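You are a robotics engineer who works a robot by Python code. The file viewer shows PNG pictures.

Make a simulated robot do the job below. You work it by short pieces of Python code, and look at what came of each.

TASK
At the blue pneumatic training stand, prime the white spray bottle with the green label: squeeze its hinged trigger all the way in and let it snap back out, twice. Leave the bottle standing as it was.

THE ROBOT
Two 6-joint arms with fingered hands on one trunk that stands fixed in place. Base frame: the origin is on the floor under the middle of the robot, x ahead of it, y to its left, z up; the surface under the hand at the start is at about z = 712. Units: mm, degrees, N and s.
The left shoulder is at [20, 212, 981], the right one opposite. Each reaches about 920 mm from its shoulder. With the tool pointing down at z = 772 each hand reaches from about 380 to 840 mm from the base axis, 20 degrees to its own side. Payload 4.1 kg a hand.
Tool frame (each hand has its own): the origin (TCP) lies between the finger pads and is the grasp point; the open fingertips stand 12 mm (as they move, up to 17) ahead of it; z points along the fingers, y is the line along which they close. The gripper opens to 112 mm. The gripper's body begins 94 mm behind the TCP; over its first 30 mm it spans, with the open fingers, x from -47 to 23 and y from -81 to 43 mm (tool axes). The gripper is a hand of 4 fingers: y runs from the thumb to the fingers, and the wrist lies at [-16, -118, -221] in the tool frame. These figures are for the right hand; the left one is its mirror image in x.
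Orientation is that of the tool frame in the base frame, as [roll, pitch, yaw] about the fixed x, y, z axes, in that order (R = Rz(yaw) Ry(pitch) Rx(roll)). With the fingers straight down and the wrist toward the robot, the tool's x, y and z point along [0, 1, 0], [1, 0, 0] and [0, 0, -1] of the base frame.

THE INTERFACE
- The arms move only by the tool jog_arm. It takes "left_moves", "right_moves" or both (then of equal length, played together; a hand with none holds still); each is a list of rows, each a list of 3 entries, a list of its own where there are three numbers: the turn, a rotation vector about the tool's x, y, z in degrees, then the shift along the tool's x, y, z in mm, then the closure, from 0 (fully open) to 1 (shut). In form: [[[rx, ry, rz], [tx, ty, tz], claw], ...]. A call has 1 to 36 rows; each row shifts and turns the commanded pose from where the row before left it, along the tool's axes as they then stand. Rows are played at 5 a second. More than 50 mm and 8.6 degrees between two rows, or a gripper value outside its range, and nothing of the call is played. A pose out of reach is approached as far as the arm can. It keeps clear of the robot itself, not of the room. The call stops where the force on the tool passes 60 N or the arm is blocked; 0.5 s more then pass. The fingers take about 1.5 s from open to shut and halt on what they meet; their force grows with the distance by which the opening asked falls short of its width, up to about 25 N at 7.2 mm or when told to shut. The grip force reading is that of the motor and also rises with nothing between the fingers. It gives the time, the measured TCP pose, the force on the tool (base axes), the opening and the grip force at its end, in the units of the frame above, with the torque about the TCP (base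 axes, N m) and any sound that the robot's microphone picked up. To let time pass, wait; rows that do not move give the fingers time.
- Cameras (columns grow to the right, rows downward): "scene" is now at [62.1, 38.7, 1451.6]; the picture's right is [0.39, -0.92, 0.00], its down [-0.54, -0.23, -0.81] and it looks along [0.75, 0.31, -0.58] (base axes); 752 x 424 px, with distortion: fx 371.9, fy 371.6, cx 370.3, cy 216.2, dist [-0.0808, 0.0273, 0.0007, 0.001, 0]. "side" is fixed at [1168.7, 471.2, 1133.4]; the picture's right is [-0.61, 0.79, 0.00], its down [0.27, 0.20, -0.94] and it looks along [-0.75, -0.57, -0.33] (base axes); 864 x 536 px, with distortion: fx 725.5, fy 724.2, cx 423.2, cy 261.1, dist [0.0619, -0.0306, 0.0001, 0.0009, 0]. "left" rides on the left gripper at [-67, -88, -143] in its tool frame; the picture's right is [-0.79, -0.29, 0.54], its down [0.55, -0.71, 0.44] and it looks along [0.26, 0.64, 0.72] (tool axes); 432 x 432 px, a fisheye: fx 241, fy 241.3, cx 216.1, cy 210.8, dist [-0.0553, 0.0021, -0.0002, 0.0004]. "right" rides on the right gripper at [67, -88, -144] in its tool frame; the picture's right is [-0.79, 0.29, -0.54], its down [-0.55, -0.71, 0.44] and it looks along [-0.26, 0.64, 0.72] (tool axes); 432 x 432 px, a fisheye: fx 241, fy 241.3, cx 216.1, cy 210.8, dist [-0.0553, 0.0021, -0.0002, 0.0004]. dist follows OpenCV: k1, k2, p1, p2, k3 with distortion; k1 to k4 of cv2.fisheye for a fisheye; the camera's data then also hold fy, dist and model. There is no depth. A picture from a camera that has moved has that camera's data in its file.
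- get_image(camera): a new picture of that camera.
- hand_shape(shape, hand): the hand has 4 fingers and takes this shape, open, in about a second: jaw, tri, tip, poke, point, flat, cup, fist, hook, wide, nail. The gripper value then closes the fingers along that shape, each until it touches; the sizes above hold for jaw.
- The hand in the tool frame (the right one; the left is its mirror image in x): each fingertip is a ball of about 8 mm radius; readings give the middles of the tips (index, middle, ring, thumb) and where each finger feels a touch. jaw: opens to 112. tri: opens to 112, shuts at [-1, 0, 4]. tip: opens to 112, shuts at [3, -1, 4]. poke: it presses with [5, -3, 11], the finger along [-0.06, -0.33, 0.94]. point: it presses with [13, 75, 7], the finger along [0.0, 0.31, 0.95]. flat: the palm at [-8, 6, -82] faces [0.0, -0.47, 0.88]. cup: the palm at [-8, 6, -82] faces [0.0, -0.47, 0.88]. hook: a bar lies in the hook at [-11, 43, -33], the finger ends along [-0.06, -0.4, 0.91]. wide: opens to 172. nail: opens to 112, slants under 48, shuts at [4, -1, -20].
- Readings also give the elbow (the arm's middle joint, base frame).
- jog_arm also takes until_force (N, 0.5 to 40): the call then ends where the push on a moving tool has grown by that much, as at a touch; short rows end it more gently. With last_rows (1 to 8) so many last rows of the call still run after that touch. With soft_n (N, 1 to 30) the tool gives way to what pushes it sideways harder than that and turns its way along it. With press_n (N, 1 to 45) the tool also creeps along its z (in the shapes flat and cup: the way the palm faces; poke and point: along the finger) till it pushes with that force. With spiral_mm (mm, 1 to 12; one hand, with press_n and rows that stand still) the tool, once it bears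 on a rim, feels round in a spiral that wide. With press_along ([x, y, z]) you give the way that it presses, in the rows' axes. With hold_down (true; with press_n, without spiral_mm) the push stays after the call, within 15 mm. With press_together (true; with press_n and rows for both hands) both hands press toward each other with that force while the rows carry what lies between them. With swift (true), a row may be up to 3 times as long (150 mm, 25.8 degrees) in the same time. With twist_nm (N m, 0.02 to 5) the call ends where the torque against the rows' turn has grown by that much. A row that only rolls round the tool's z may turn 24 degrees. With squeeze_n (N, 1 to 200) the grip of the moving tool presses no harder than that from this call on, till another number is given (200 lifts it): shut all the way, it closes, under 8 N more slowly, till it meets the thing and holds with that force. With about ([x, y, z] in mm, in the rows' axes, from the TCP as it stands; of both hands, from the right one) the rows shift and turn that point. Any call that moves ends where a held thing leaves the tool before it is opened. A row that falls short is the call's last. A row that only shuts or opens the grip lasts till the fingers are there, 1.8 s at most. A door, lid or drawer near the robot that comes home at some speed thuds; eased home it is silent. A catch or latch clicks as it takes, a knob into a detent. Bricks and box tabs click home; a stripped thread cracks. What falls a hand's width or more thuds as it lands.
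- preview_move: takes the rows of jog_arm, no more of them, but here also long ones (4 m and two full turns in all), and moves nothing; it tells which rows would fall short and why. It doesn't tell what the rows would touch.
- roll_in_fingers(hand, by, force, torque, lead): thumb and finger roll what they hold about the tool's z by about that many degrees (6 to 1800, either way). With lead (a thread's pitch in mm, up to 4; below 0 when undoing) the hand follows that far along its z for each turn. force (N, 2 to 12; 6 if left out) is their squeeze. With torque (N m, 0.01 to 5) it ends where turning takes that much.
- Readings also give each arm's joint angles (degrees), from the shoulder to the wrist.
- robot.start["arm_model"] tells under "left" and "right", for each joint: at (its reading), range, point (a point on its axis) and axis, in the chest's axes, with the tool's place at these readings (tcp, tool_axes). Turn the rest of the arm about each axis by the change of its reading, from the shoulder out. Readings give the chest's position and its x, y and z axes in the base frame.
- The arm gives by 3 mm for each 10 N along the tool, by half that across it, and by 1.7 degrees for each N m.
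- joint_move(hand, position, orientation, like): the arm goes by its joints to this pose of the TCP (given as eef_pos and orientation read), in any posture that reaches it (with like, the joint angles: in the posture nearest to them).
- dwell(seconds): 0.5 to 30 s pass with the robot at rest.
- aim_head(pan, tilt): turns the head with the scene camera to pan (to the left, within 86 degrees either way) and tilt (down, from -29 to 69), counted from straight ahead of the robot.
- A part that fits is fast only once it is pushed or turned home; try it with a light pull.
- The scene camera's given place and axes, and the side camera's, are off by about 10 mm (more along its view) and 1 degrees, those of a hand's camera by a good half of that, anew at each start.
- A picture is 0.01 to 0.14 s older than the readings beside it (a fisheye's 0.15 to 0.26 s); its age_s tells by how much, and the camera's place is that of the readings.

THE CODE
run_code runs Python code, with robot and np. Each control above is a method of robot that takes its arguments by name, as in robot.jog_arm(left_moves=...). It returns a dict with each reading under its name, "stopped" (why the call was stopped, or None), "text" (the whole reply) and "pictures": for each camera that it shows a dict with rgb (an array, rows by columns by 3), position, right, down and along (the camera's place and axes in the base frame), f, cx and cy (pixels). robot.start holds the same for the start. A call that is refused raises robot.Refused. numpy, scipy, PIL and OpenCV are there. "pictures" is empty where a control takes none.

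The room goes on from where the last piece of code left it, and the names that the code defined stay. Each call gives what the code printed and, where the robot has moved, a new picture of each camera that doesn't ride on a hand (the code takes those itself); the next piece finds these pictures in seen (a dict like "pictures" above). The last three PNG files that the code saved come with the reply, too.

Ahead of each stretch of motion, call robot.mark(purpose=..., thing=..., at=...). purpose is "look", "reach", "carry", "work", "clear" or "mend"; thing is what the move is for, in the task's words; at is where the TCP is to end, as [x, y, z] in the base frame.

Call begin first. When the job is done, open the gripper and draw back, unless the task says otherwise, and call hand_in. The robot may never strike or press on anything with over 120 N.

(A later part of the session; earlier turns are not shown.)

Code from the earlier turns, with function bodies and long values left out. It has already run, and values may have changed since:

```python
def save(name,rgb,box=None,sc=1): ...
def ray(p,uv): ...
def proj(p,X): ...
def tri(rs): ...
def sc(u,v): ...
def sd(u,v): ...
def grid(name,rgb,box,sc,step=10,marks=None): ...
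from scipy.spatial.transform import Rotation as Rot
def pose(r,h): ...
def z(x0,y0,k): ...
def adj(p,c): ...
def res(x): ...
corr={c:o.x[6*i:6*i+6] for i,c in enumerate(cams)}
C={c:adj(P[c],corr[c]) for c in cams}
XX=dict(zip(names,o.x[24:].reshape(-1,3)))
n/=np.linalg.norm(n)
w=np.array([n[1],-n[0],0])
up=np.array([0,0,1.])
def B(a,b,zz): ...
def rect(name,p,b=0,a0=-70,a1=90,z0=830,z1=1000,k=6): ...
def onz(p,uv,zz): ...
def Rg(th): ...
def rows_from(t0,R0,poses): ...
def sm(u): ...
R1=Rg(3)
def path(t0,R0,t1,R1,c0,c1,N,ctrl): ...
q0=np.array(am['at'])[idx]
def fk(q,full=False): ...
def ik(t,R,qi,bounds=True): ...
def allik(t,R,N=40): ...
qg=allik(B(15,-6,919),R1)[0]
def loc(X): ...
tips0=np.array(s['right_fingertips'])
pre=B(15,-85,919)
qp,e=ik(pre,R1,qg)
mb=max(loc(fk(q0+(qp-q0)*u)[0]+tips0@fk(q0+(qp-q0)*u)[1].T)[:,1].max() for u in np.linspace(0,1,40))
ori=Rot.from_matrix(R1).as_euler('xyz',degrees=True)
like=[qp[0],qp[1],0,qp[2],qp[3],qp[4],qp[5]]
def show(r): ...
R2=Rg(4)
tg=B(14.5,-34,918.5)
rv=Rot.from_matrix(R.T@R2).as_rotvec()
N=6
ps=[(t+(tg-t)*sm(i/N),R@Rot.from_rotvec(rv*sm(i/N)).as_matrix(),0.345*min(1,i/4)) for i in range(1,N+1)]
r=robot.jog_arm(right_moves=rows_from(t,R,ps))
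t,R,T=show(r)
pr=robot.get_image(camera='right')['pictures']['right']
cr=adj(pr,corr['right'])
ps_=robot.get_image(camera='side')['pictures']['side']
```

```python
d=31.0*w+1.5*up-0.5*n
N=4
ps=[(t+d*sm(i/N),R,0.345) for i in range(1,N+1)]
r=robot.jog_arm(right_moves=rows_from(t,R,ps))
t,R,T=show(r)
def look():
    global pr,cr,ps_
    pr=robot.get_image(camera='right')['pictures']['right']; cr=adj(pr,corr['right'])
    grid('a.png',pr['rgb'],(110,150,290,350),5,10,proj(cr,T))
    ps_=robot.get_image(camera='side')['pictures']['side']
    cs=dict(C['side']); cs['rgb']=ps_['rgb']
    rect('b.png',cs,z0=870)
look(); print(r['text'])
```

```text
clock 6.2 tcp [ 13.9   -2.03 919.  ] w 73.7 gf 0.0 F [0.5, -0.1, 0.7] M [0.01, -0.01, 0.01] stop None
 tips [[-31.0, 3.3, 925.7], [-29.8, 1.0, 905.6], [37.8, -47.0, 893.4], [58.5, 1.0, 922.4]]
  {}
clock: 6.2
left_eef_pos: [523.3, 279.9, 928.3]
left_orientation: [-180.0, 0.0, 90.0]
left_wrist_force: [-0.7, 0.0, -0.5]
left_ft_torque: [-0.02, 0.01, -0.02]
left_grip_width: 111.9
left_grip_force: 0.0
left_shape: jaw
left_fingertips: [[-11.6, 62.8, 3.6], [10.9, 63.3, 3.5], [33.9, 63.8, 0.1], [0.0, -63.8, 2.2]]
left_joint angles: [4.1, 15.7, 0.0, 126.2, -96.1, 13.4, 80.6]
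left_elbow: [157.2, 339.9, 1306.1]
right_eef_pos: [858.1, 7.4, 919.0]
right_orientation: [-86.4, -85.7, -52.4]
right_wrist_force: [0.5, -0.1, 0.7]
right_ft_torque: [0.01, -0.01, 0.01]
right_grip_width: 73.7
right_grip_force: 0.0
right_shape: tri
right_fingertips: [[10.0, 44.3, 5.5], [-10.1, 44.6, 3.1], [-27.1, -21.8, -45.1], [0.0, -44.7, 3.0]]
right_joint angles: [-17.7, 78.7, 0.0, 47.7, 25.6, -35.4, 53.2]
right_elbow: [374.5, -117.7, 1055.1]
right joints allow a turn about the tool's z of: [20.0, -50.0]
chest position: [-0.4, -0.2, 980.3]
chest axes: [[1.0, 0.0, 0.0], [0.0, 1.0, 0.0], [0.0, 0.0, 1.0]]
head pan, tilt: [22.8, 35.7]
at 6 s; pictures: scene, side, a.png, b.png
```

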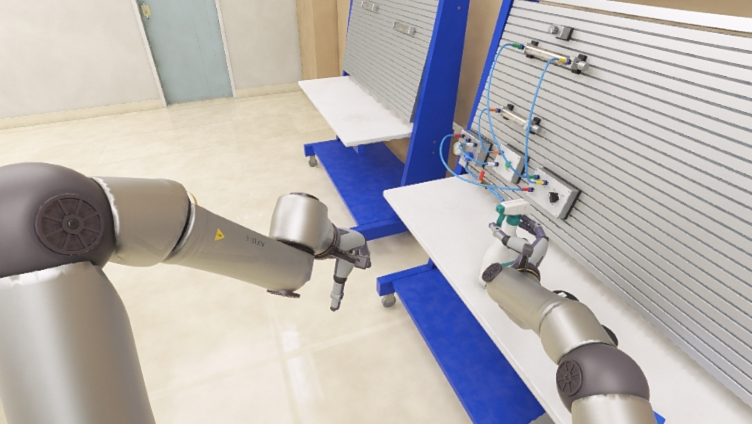

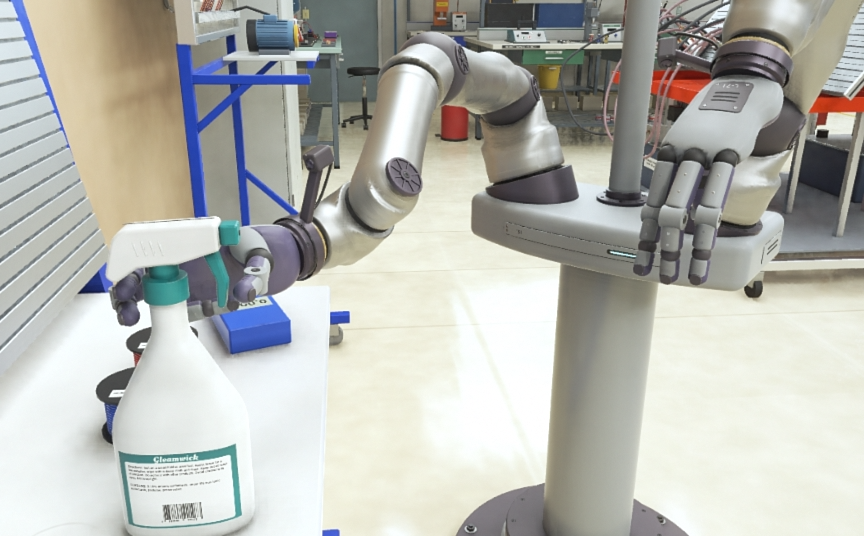

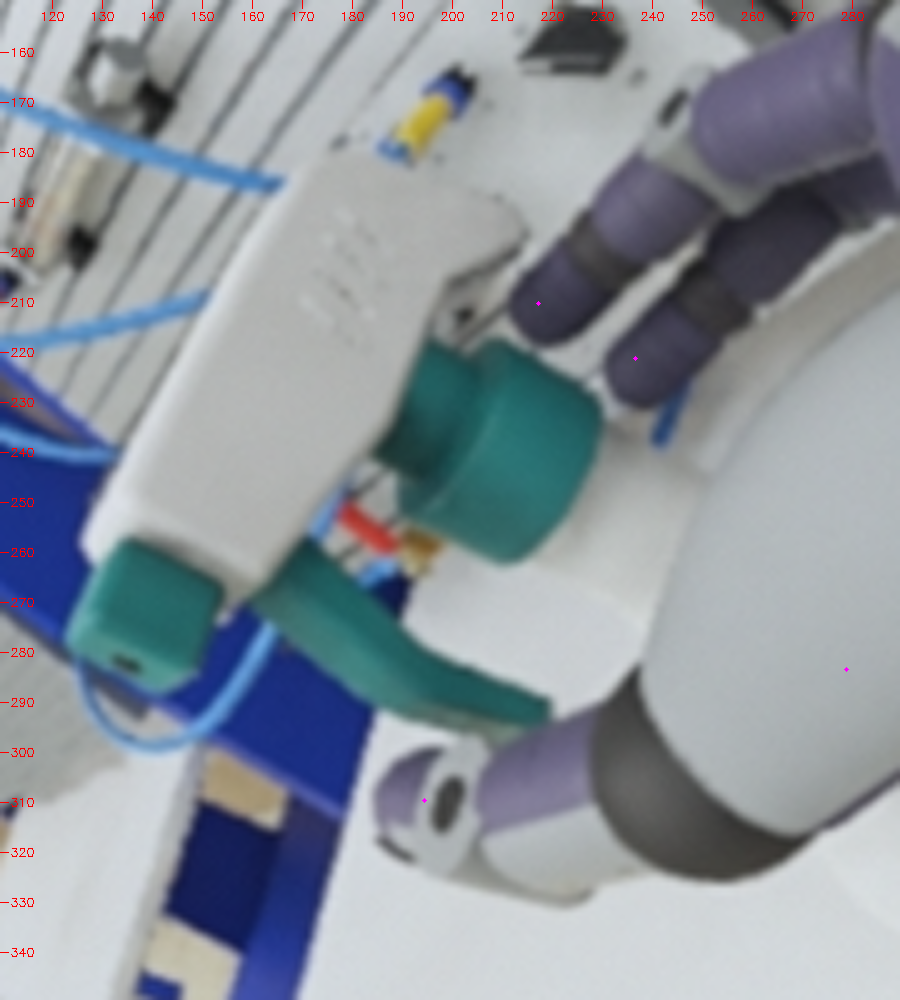

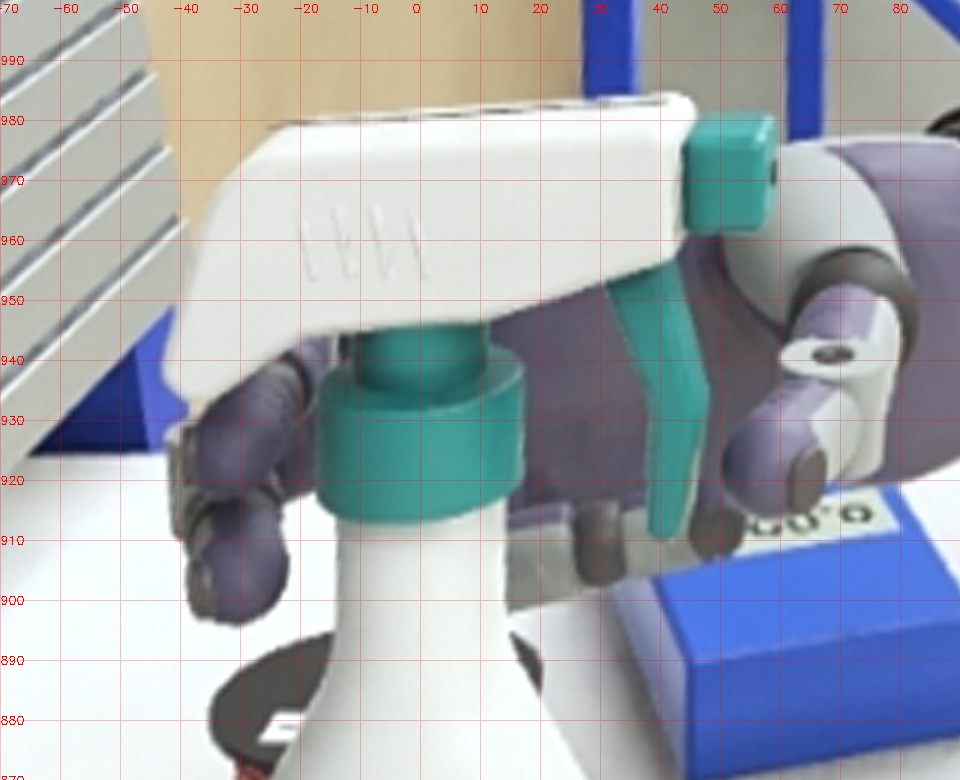

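```python
robot.mark(purpose='work',thing='trigger of the white spray bottle (first squeeze)',at=(t-9*n).round(1).tolist())
def cw(wd): return 1-wd/112.
def sq(steps,**k):
    global r,t,R,T
    rows=[[[0,0,0],(R.T@(-n*d)).tolist(),float(min(1,cw(wd)))] for wd,d in steps]
    r=robot.jog_arm(right_moves=rows,**k)
    t,R,T=show(r)
    print([l for l in r['text'].split('\n') if not l.startswith(('left','chest','head'))])
sq([(67,0),(62,0),(57,1.5),(52,2.2),(47,2.3)])
look()
```

```text
clock 7.9 tcp [  7.91  -3.7  919.4 ] w 42.7 gf 5.8 F [0.0, 0.6, -1.0] M [-0.09, -0.07, -0.01] stop None
 tips [[-23.2, 0.2, 927.1], [-21.2, 0.3, 906.3], [34.0, -59.8, 893.9], [37.2, -0.4, 920.2]]
  {'right_touch': [[8.0, 25.1, 5.2], [-11.7, 25.7, 4.1], None, [2.2, -23.4, 3.5]]}
['clock: 7.9', 'right_eef_pos: [860.8, 1.8, 919.4]', 'right_orientation: [-84.8, -85.9, -54.1]', 'right_wrist_force: [0.0, 0.6, -1.0]', 'right_ft_torque: [-0.09, -0.07, -0.01]', 'right_grip_width: 42.7', 'right_grip_force: 5.8', 'right_shape: tri', 'right_fingertips: [[9.9, 30.5, 4.1], [-11.0, 30.0, 4.0], [-26.9, -24.0, -56.4], [-1.3, -29.3, 3.2]]', 'right_touch: [[8.0, 25.1, 5.2], [-11.7, 25.7, 4.1], -, [2.2, -23.4, 3.5]]', 'right_joint angles: [-17.2, 79.2, 0.0, 46.5, 25.1, -34.7, 53.2]', 'right_elbow: [376.5, -121.5, 1047.0]', "right joints allow a turn about the tool's z of: [20.0, -50.0]", 'heard: click']
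at 8 s; pictures: scene, side, a.png, b.png
```

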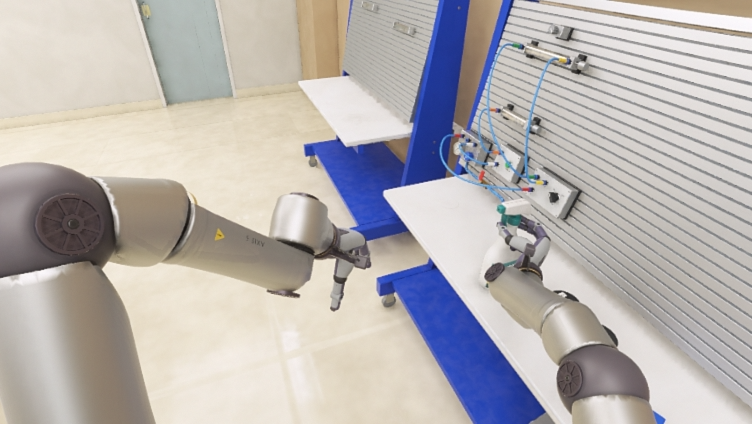

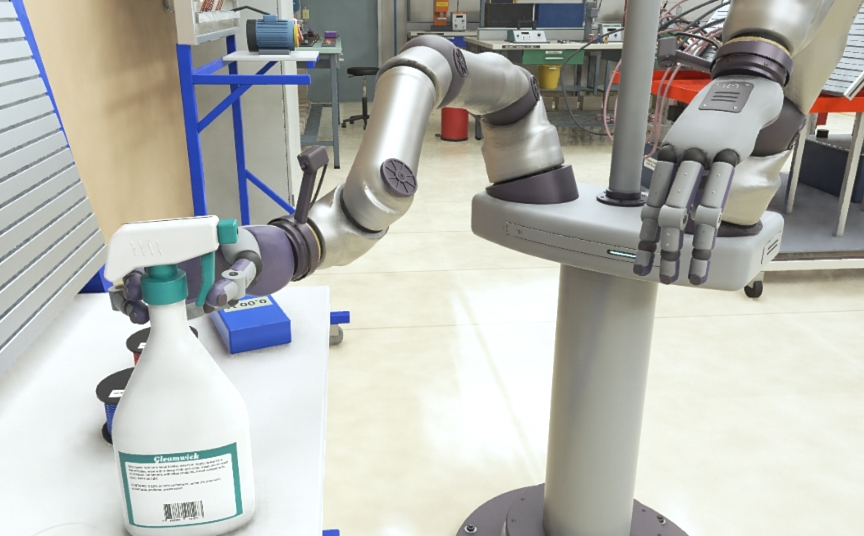

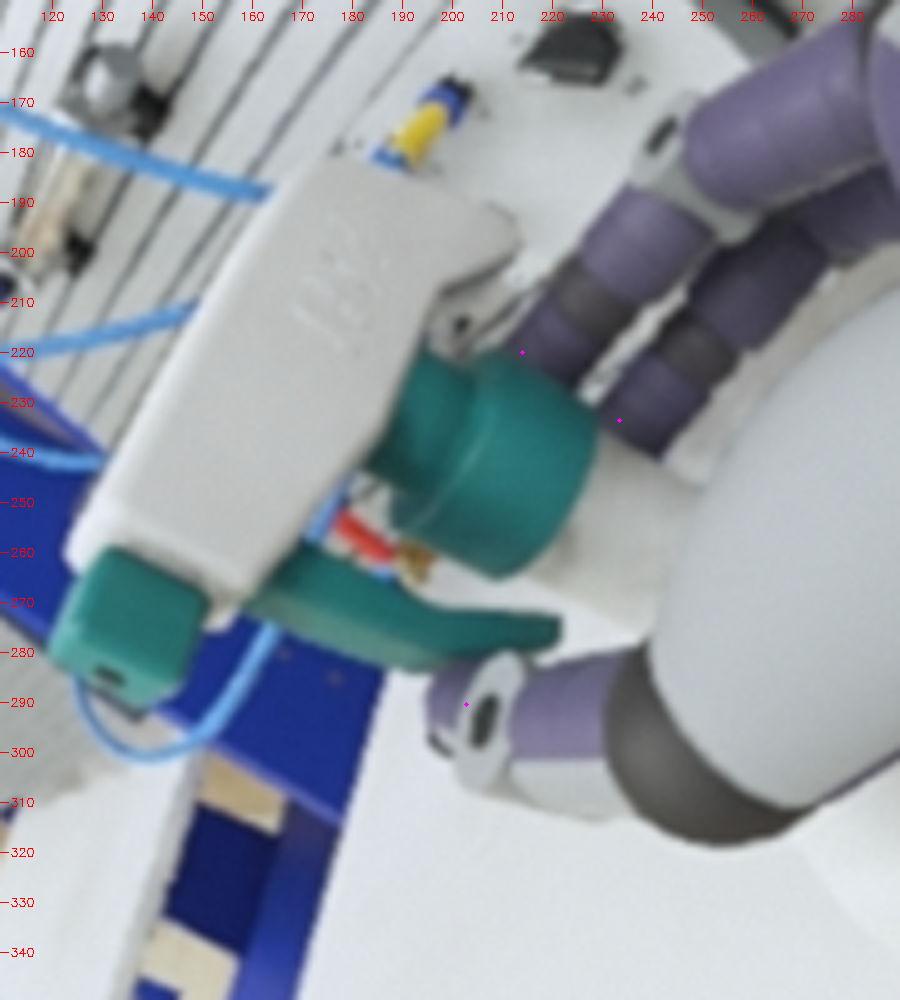

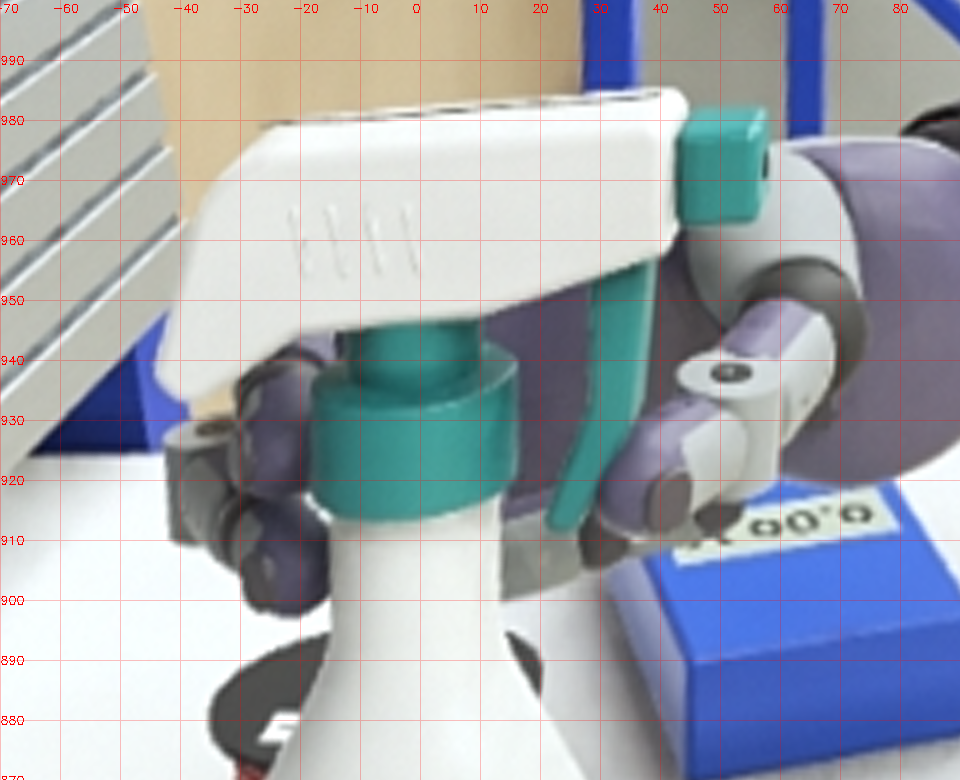

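```python
side1=ps_['rgb'].copy()
sq([(43,0),(39,0)],squeeze_n=14)
look()
```

```text
clock 9.1 tcp [  7.91  -3.7  919.3 ] w 42.7 gf 13.8 F [-0.8, 0.8, -0.1] M [-0.08, -0.11, 0.01] stop None
 tips [[-22.4, 0.1, 926.7], [-19.7, 0.8, 906.7], [34.6, -64.5, 893.5], [36.8, -0.9, 919.3]]
  {'right_touch': [[7.8, 24.3, 5.6], [-12.5, 24.5, 3.5], None, [1.2, -24.4, 2.7]]}
['clock: 9.1', 'right_eef_pos: [860.8, 1.8, 919.3]', 'right_orientation: [-84.8, -85.9, -54.1]', 'right_wrist_force: [-0.8, 0.8, -0.1]', 'right_mean force: [-0.72, 0.61, 0.06]', 'right_ft_torque: [-0.08, -0.11, 0.01]', 'right_grip_width: 42.7', 'right_grip_force: 13.8', 'right_shape: tri', 'right_fingertips: [[9.5, 29.7, 4.0], [-10.6, 28.4, 4.5], [-27.2, -24.6, -61.1], [-2.1, -28.8, 2.7]]', 'right_touch: [[7.8, 24.3, 5.6], [-12.5, 24.5, 3.5], -, [1.2, -24.4, 2.7]]', 'right_joint angles: [-17.2, 79.1, 0.0, 46.5, 25.2, -34.6, 53.2]', 'right_elbow: [376.5, -121.5, 1047.0]', "right joints allow a turn about the tool's z of: [20.0, -50.0]"]
at 9 s; pictures: scene, side, a.png, b.png
```

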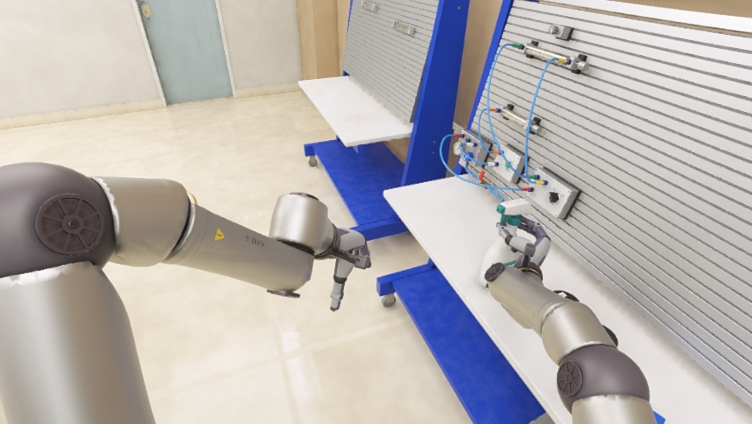

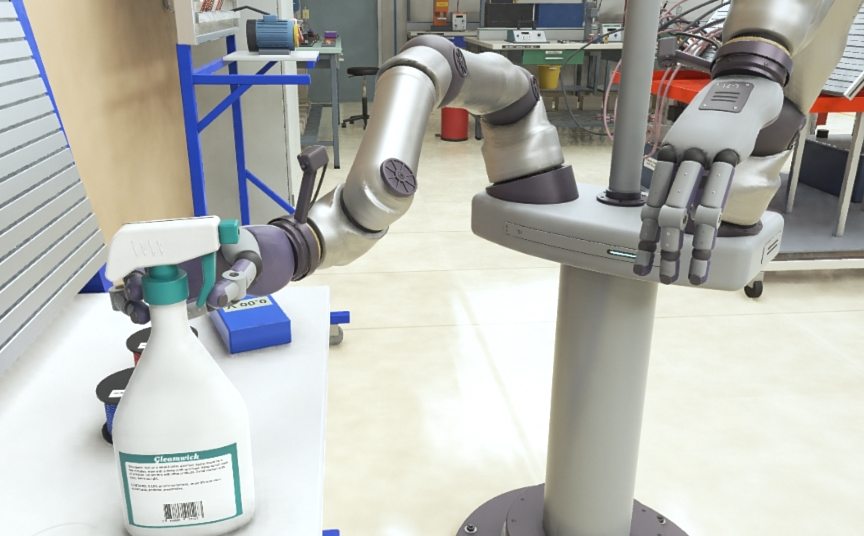

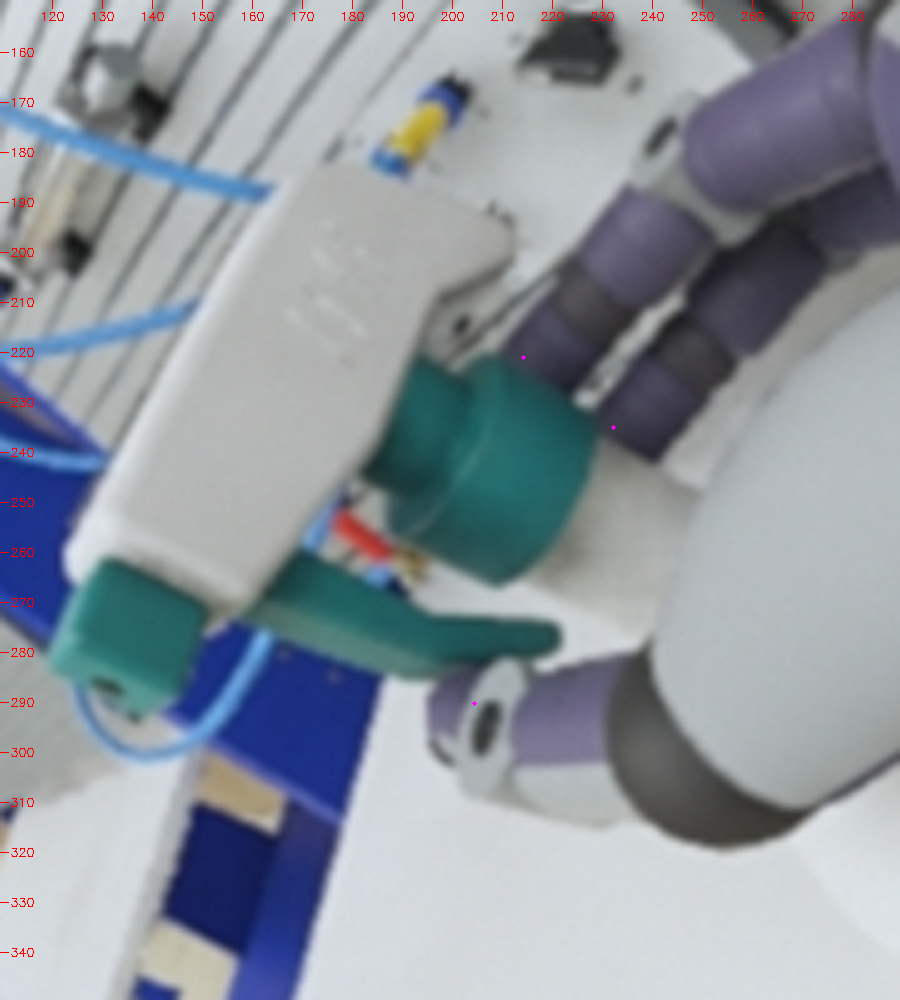

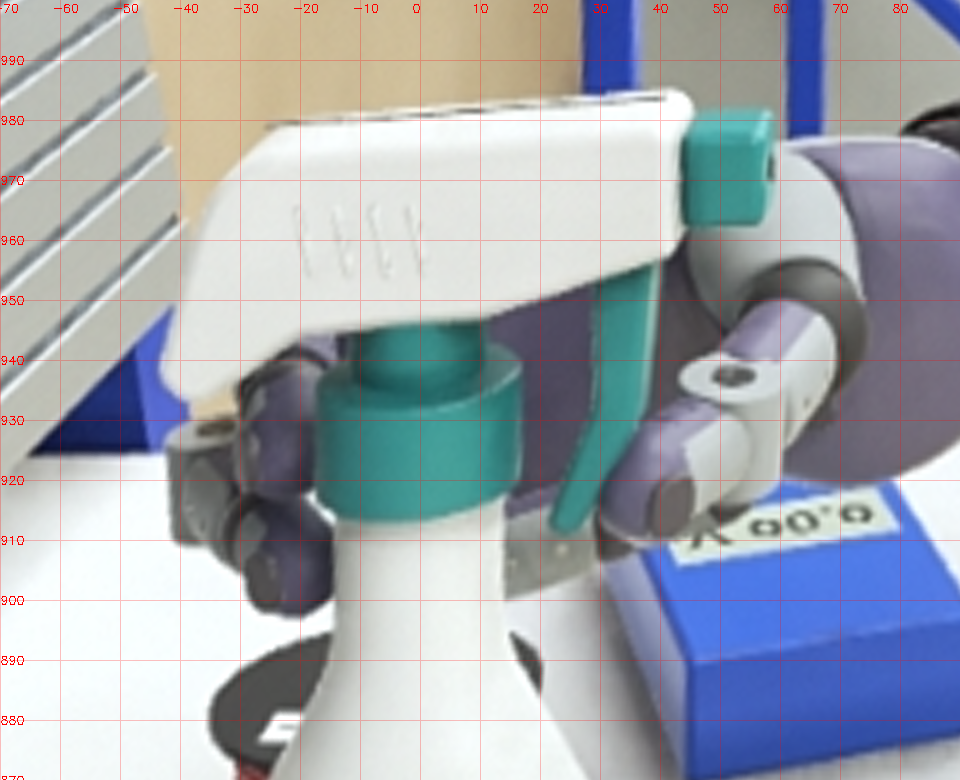

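```python
robot.mark(purpose='work',thing='trigger of the white spray bottle (let it snap out)',at=(t+6*n).round(1).tolist())
sq([(73,-6),(73,0)])
look()
```

```text
clock 10.0 tcp [ 13.19  -3.19 918.8 ] w 56.6 gf 0.1 F [-1.4, 0.8, 0.1] M [0.01, -0.02, 0.02] stop None
 tips [[-23.0, 0.7, 925.6], [-22.2, 1.0, 904.8], [39.9, -64.0, 893.4], [52.1, 0.7, 919.3]]
  {'right_touch': [[8.7, 29.1, 4.9], [-12.1, 28.5, 4.8], None, [-0.7, -32.3, 2.8]]}
['clock: 10.0', 'right_eef_pos: [857.7, 6.1, 918.8]', 'right_orientation: [-84.1, -85.7, -54.9]', 'right_wrist_force: [-1.4, 0.8, 0.1]', 'right_ft_torque: [0.01, -0.02, 0.02]', 'right_grip_width: 56.6', 'right_grip_force: 0.1', 'right_shape: tri', 'right_fingertips: [[9.4, 35.6, 4.1], [-11.4, 36.3, 4.3], [-26.8, -24.4, -61.2], [-2.4, -38.9, 3.7]]', 'right_touch: [[8.7, 29.1, 4.9], [-12.1, 28.5, 4.8], -, [-0.7, -32.3, 2.8]]', 'right_joint angles: [-17.6, 78.7, 0.0, 47.8, 25.5, -35.5, 53.3]', 'right_elbow: [376.2, -117.5, 1053.9]', "right joints allow a turn about the tool's z of: [20.0, -50.0]"]
at 10 s; pictures: scene, side, a.png, b.png
```

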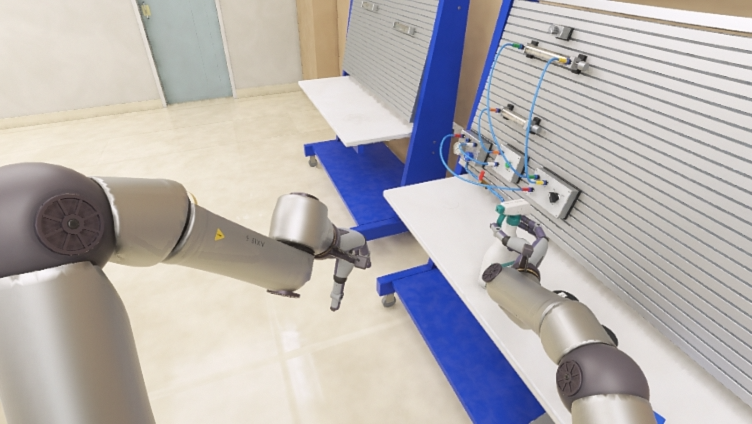

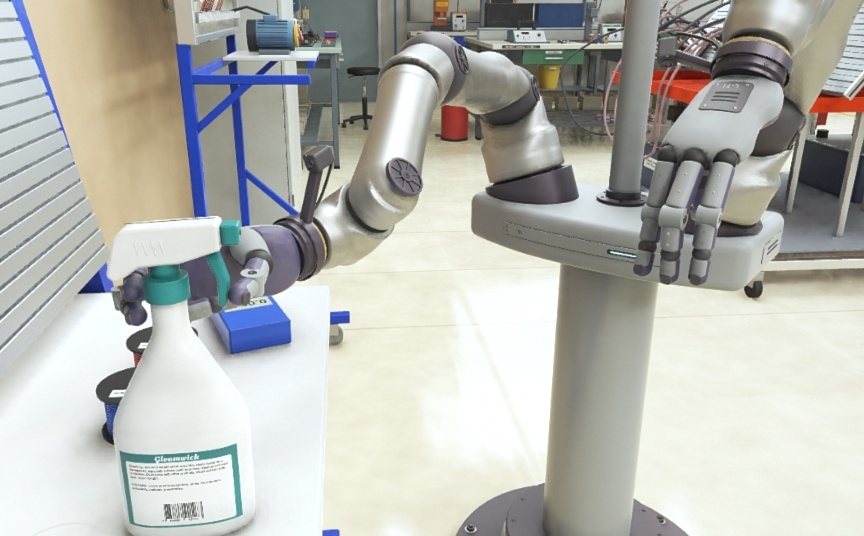

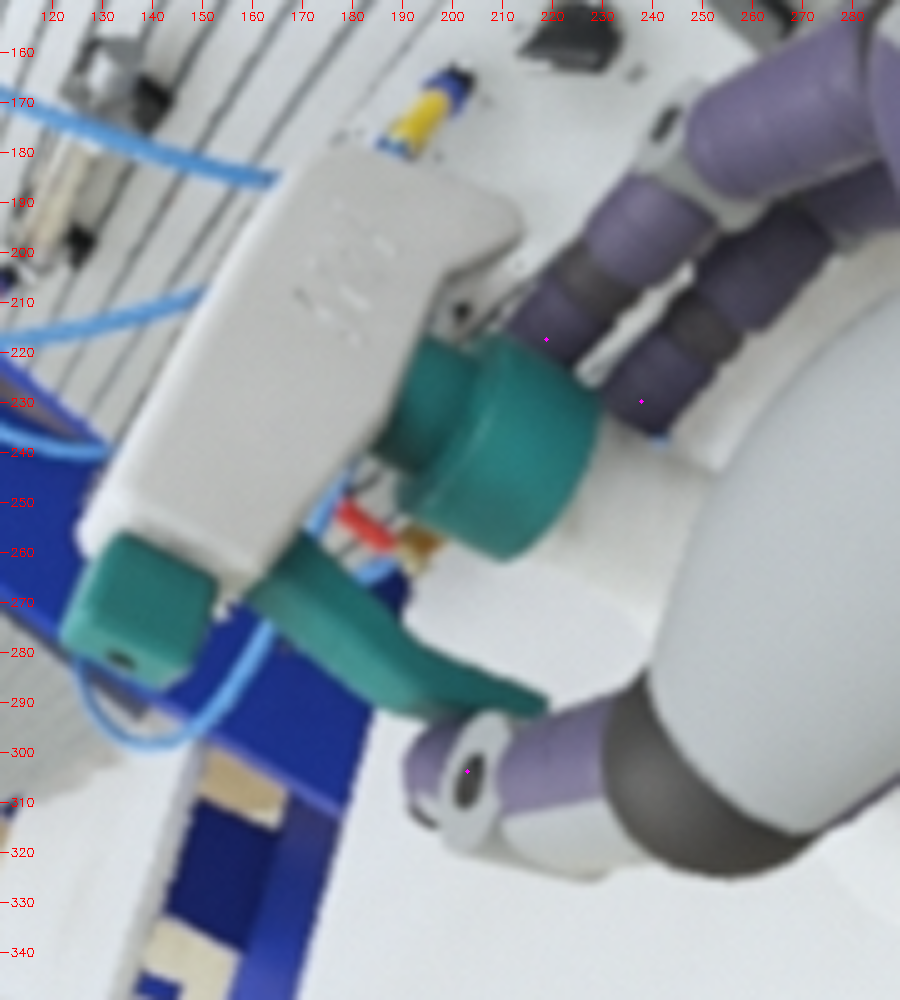

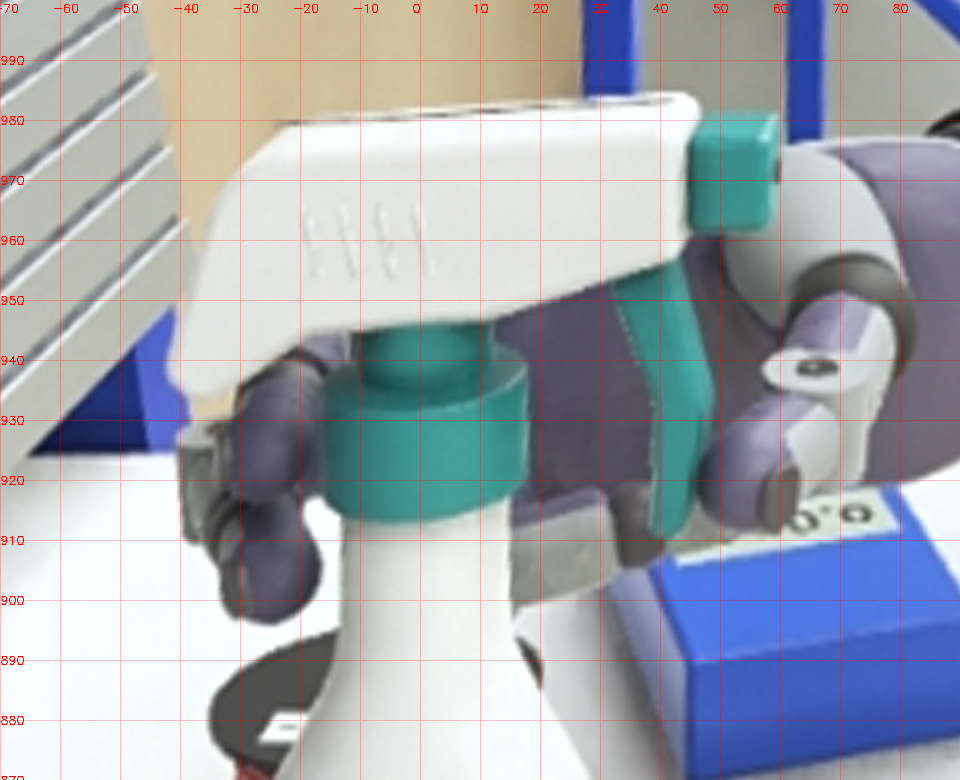

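```python
g=robot.get_image(camera='side'); print({k:v for k,v in g.items() if k.startswith('right') or k=='clock'})
cs=dict(C['side']); cs['rgb']=g['pictures']['side']['rgb']
rect('b.png',cs,z0=870)
```

```text
{}
at 10 s; pictures: b.png
```

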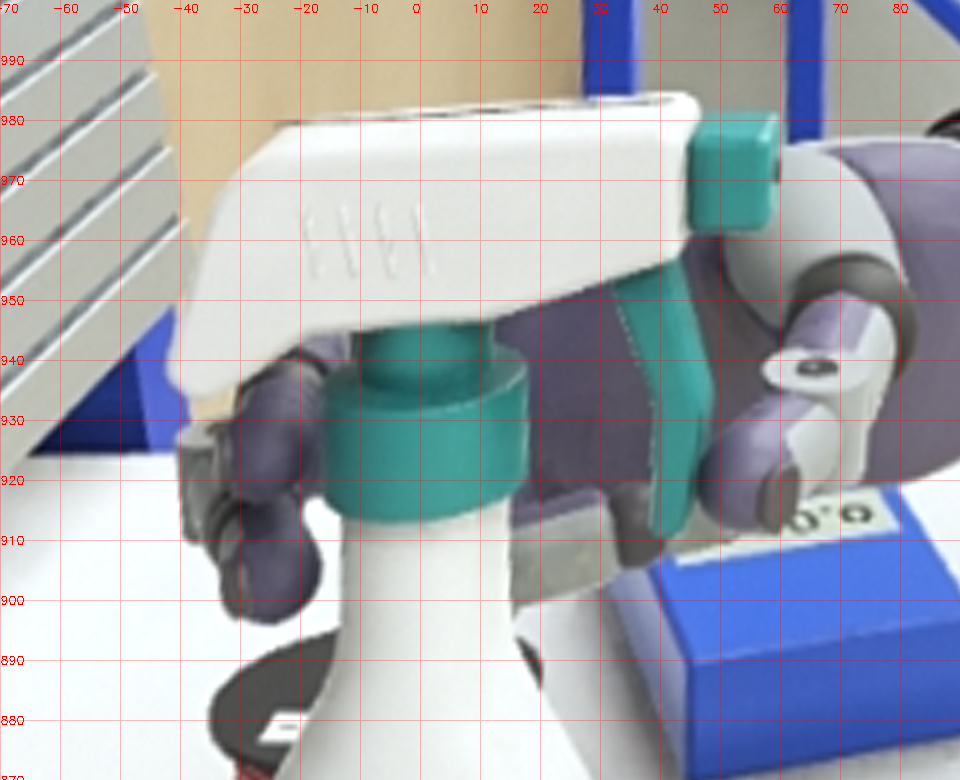

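```python
r=robot.dwell(seconds=0.5); t,R,T=show(r)
print([l for l in r['text'].split('\n') if not l.startswith(('left','chest','head'))])
look()
```

```text
clock 10.7 tcp [ 12.7   -3.09 918.3 ] w 73.7 gf 0.0 F [0.4, 0.3, 0.3] M [-0.03, 0.03, 0.0] stop None
 tips [[-32.5, 1.7, 925.4], [-30.8, -0.1, 903.6], [35.6, -49.1, 893.0], [58.3, -0.2, 921.5]]
  {}
['clock: 10.7', 'right_eef_pos: [858.1, 5.8, 918.3]', 'right_orientation: [-84.1, -85.7, -54.9]', 'right_wrist_force: [0.4, 0.3, 0.3]', 'right_mean force: [-0.02, 0.22, 0.34]', 'right_ft_torque: [-0.03, 0.03, 0.0]', 'right_grip_width: 73.7', 'right_grip_force: 0.0', 'right_shape: tri', 'right_fingertips: [[10.4, 44.5, 5.1], [-11.4, 44.5, 3.1], [-26.6, -20.7, -46.3], [-0.2, -45.7, 2.7]]', 'right_joint angles: [-17.6, 78.8, 0.0, 47.6, 25.5, -35.4, 53.3]', 'right_elbow: [376.2, -117.5, 1053.9]']
at 11 s; pictures: scene, side, a.png, b.png
```

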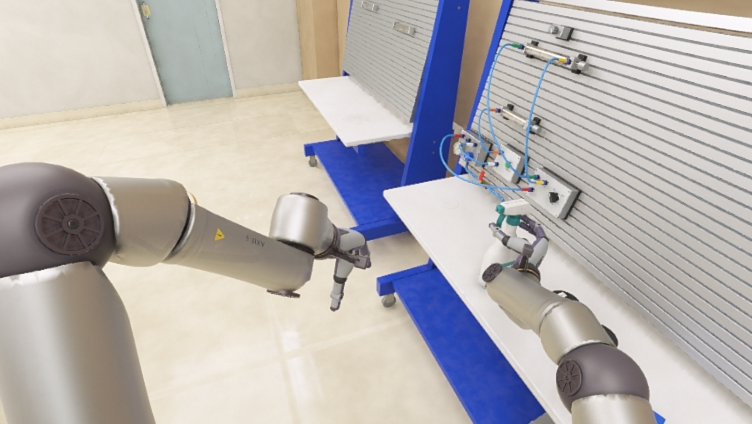

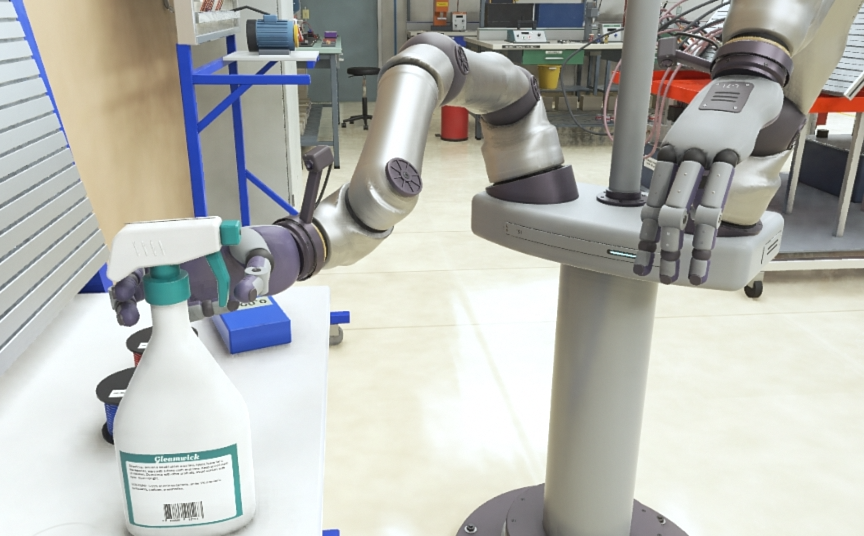

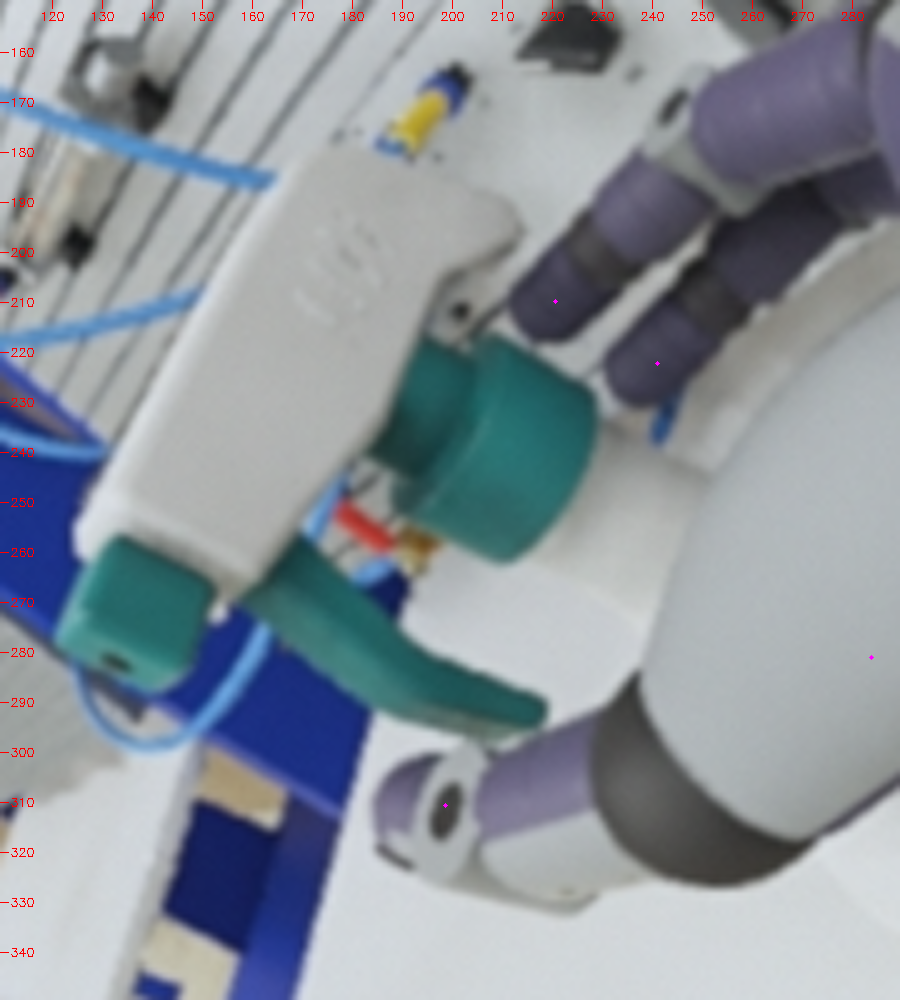

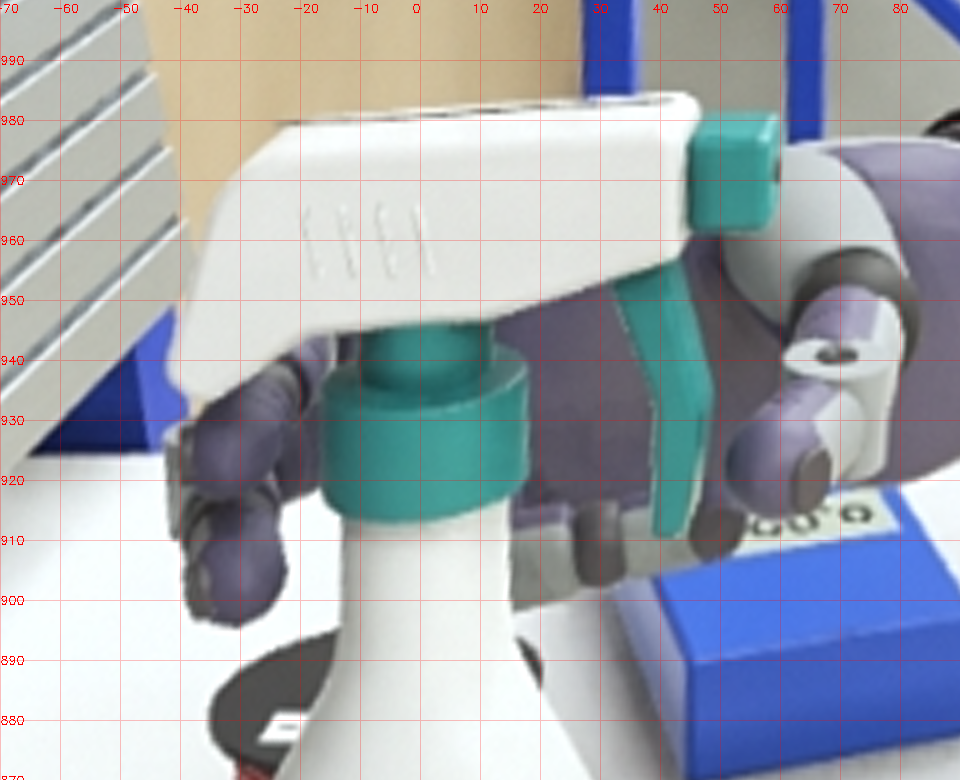

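```python
robot.mark(purpose='work',thing='trigger of the white spray bottle (second squeeze)',at=(t-5*n).round(1).tolist())
sq([(67,0),(62,0),(57,1.0),(52,2.0),(47,2.0),(43,0),(39,0)],squeeze_n=14)
look()
```

```text
clock 13.0 tcp [  9.96  -2.7  918.2 ] w 43.0 gf 13.7 F [1.4, 0.1, -0.2] M [-0.16, -0.09, 0.05] stop None
 tips [[-19.7, 1.1, 925.8], [-18.3, 1.1, 905.2], [37.0, -63.9, 892.7], [38.6, 0.5, 918.5]]
  {'right_touch': [[6.7, 24.0, 4.3], [-12.6, 24.4, 4.6], None, [2.5, -24.0, 2.9]]}
['clock: 13.0', 'right_eef_pos: [860.2, 4.0, 918.2]', 'right_orientation: [-85.2, -85.9, -53.7]', 'right_wrist_force: [1.4, 0.1, -0.2]', 'right_mean force: [0.44, 0.13, 0.09]', 'right_ft_torque: [-0.16, -0.09, 0.05]', 'right_grip_width: 43.0', 'right_grip_force: 13.7', 'right_shape: tri', 'right_fingertips: [[9.7, 29.0, 4.0], [-11.0, 29.1, 3.8], [-27.0, -24.9, -61.5], [-1.8, -28.6, 3.1]]', 'right_touch: [[6.7, 24.0, 4.3], [-12.6, 24.4, 4.6], -, [2.5, -24.0, 2.9]]', 'right_joint angles: [-17.2, 79.0, 0.0, 46.9, 25.0, -35.0, 53.4]', 'right_elbow: [376.5, -118.6, 1049.5]', "right joints allow a turn about the tool's z of: [20.0, -50.0]", 'heard: click']
at 13 s; pictures: scene, side, a.png, b.png
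```

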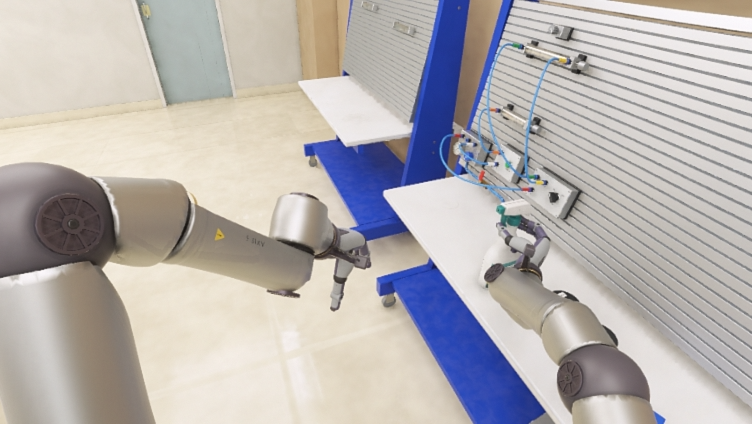

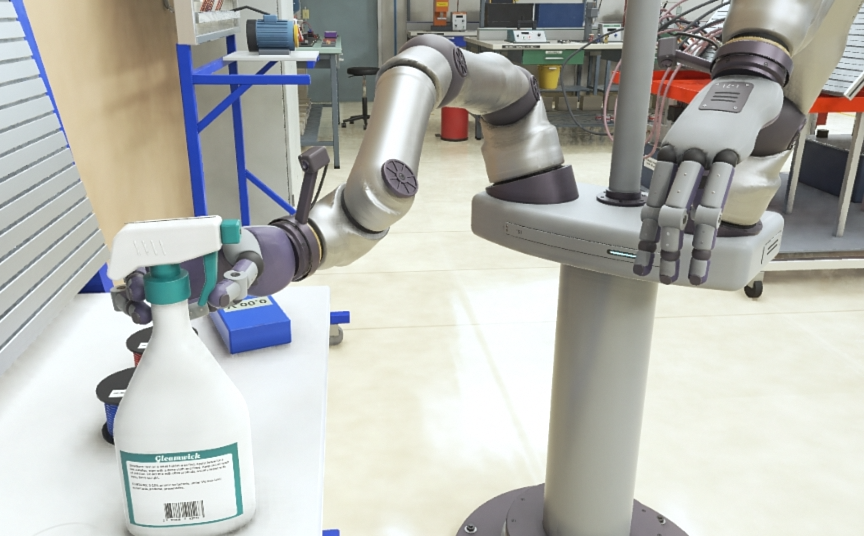

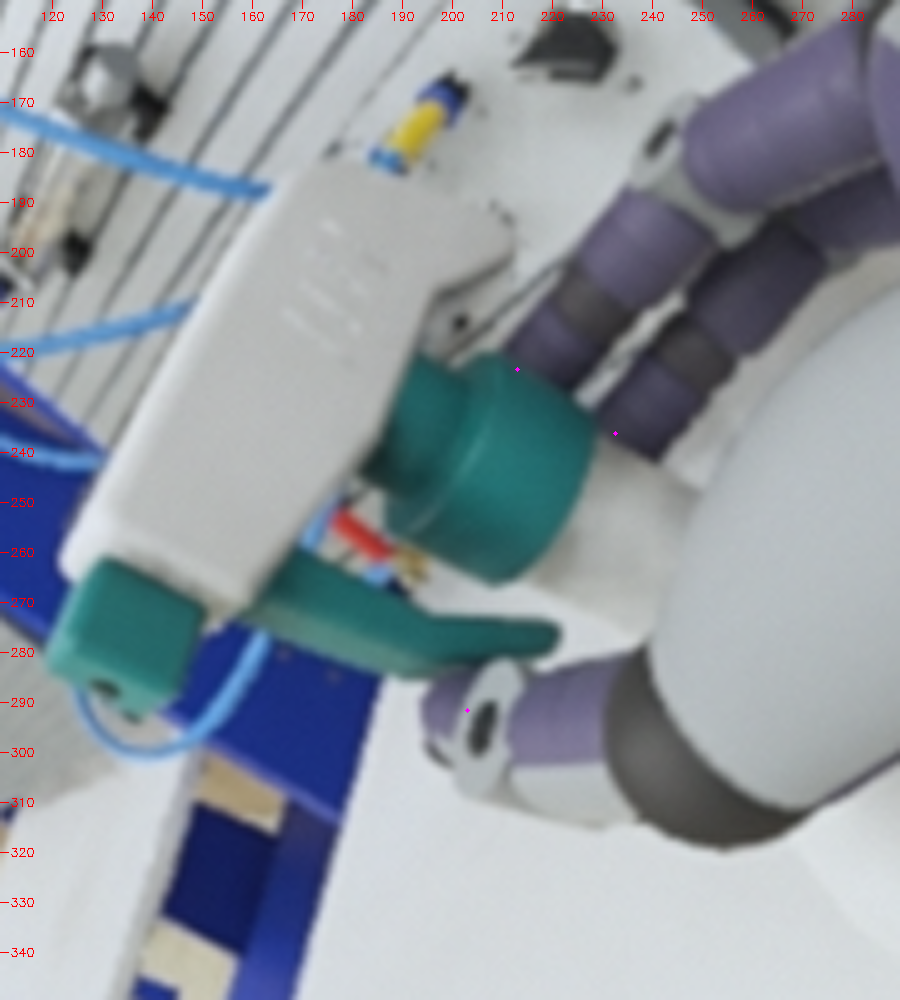

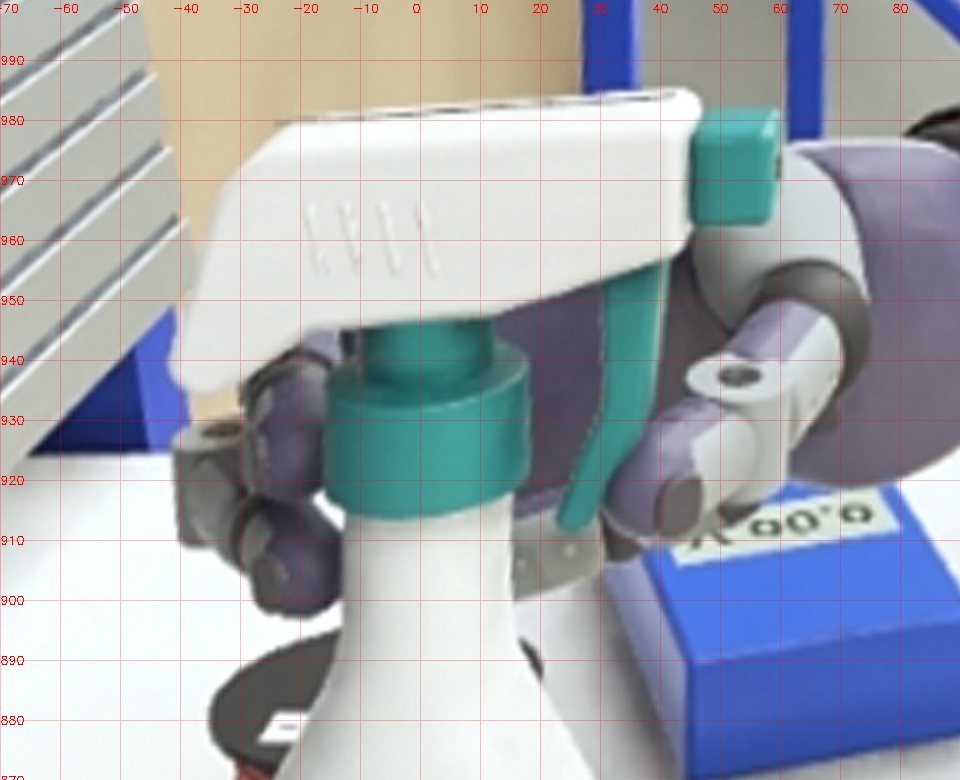

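```python
robot.mark(purpose='work',thing='trigger of the white spray bottle (let it snap out)',at=(t+5.5*n).round(1).tolist())
sq([(73,-5.5),(73,0),(73,0),(73,0)])
look()
```

```text
clock 14.3 tcp [ 14.2   -3.89 918.8 ] w 73.3 gf 0.1 F [-0.4, -0.5, -0.2] M [-0.01, -0.01, -0.01] stop None
 tips [[-32.7, -0.4, 924.7], [-30.7, 0.1, 904.2], [38.3, -51.1, 893.2], [60.4, -0.3, 922.7]]
  {}
['clock: 14.3', 'right_eef_pos: [856.5, 6.4, 918.8]', 'right_orientation: [-85.6, -85.7, -53.3]', 'right_wrist_force: [-0.4, -0.5, -0.2]', 'right_mean force: [-0.24, -0.23, 0.37]', 'right_ft_torque: [-0.01, -0.01, -0.01]', 'right_grip_width: 73.3', 'right_grip_force: 0.1', 'right_shape: tri', 'right_fingertips: [[9.4, 46.3, 3.7], [-11.2, 45.9, 4.1], [-27.0, -22.0, -47.4], [0.4, -46.4, 3.4]]', 'right_joint angles: [-17.7, 78.7, 0.0, 47.8, 25.6, -35.6, 53.3]', 'right_elbow: [375.8, -118.2, 1052.6]', "right joints allow a turn about the tool's z of: [20.0, -50.0]"]
at 14 s; pictures: scene, side, a.png, b.png
```

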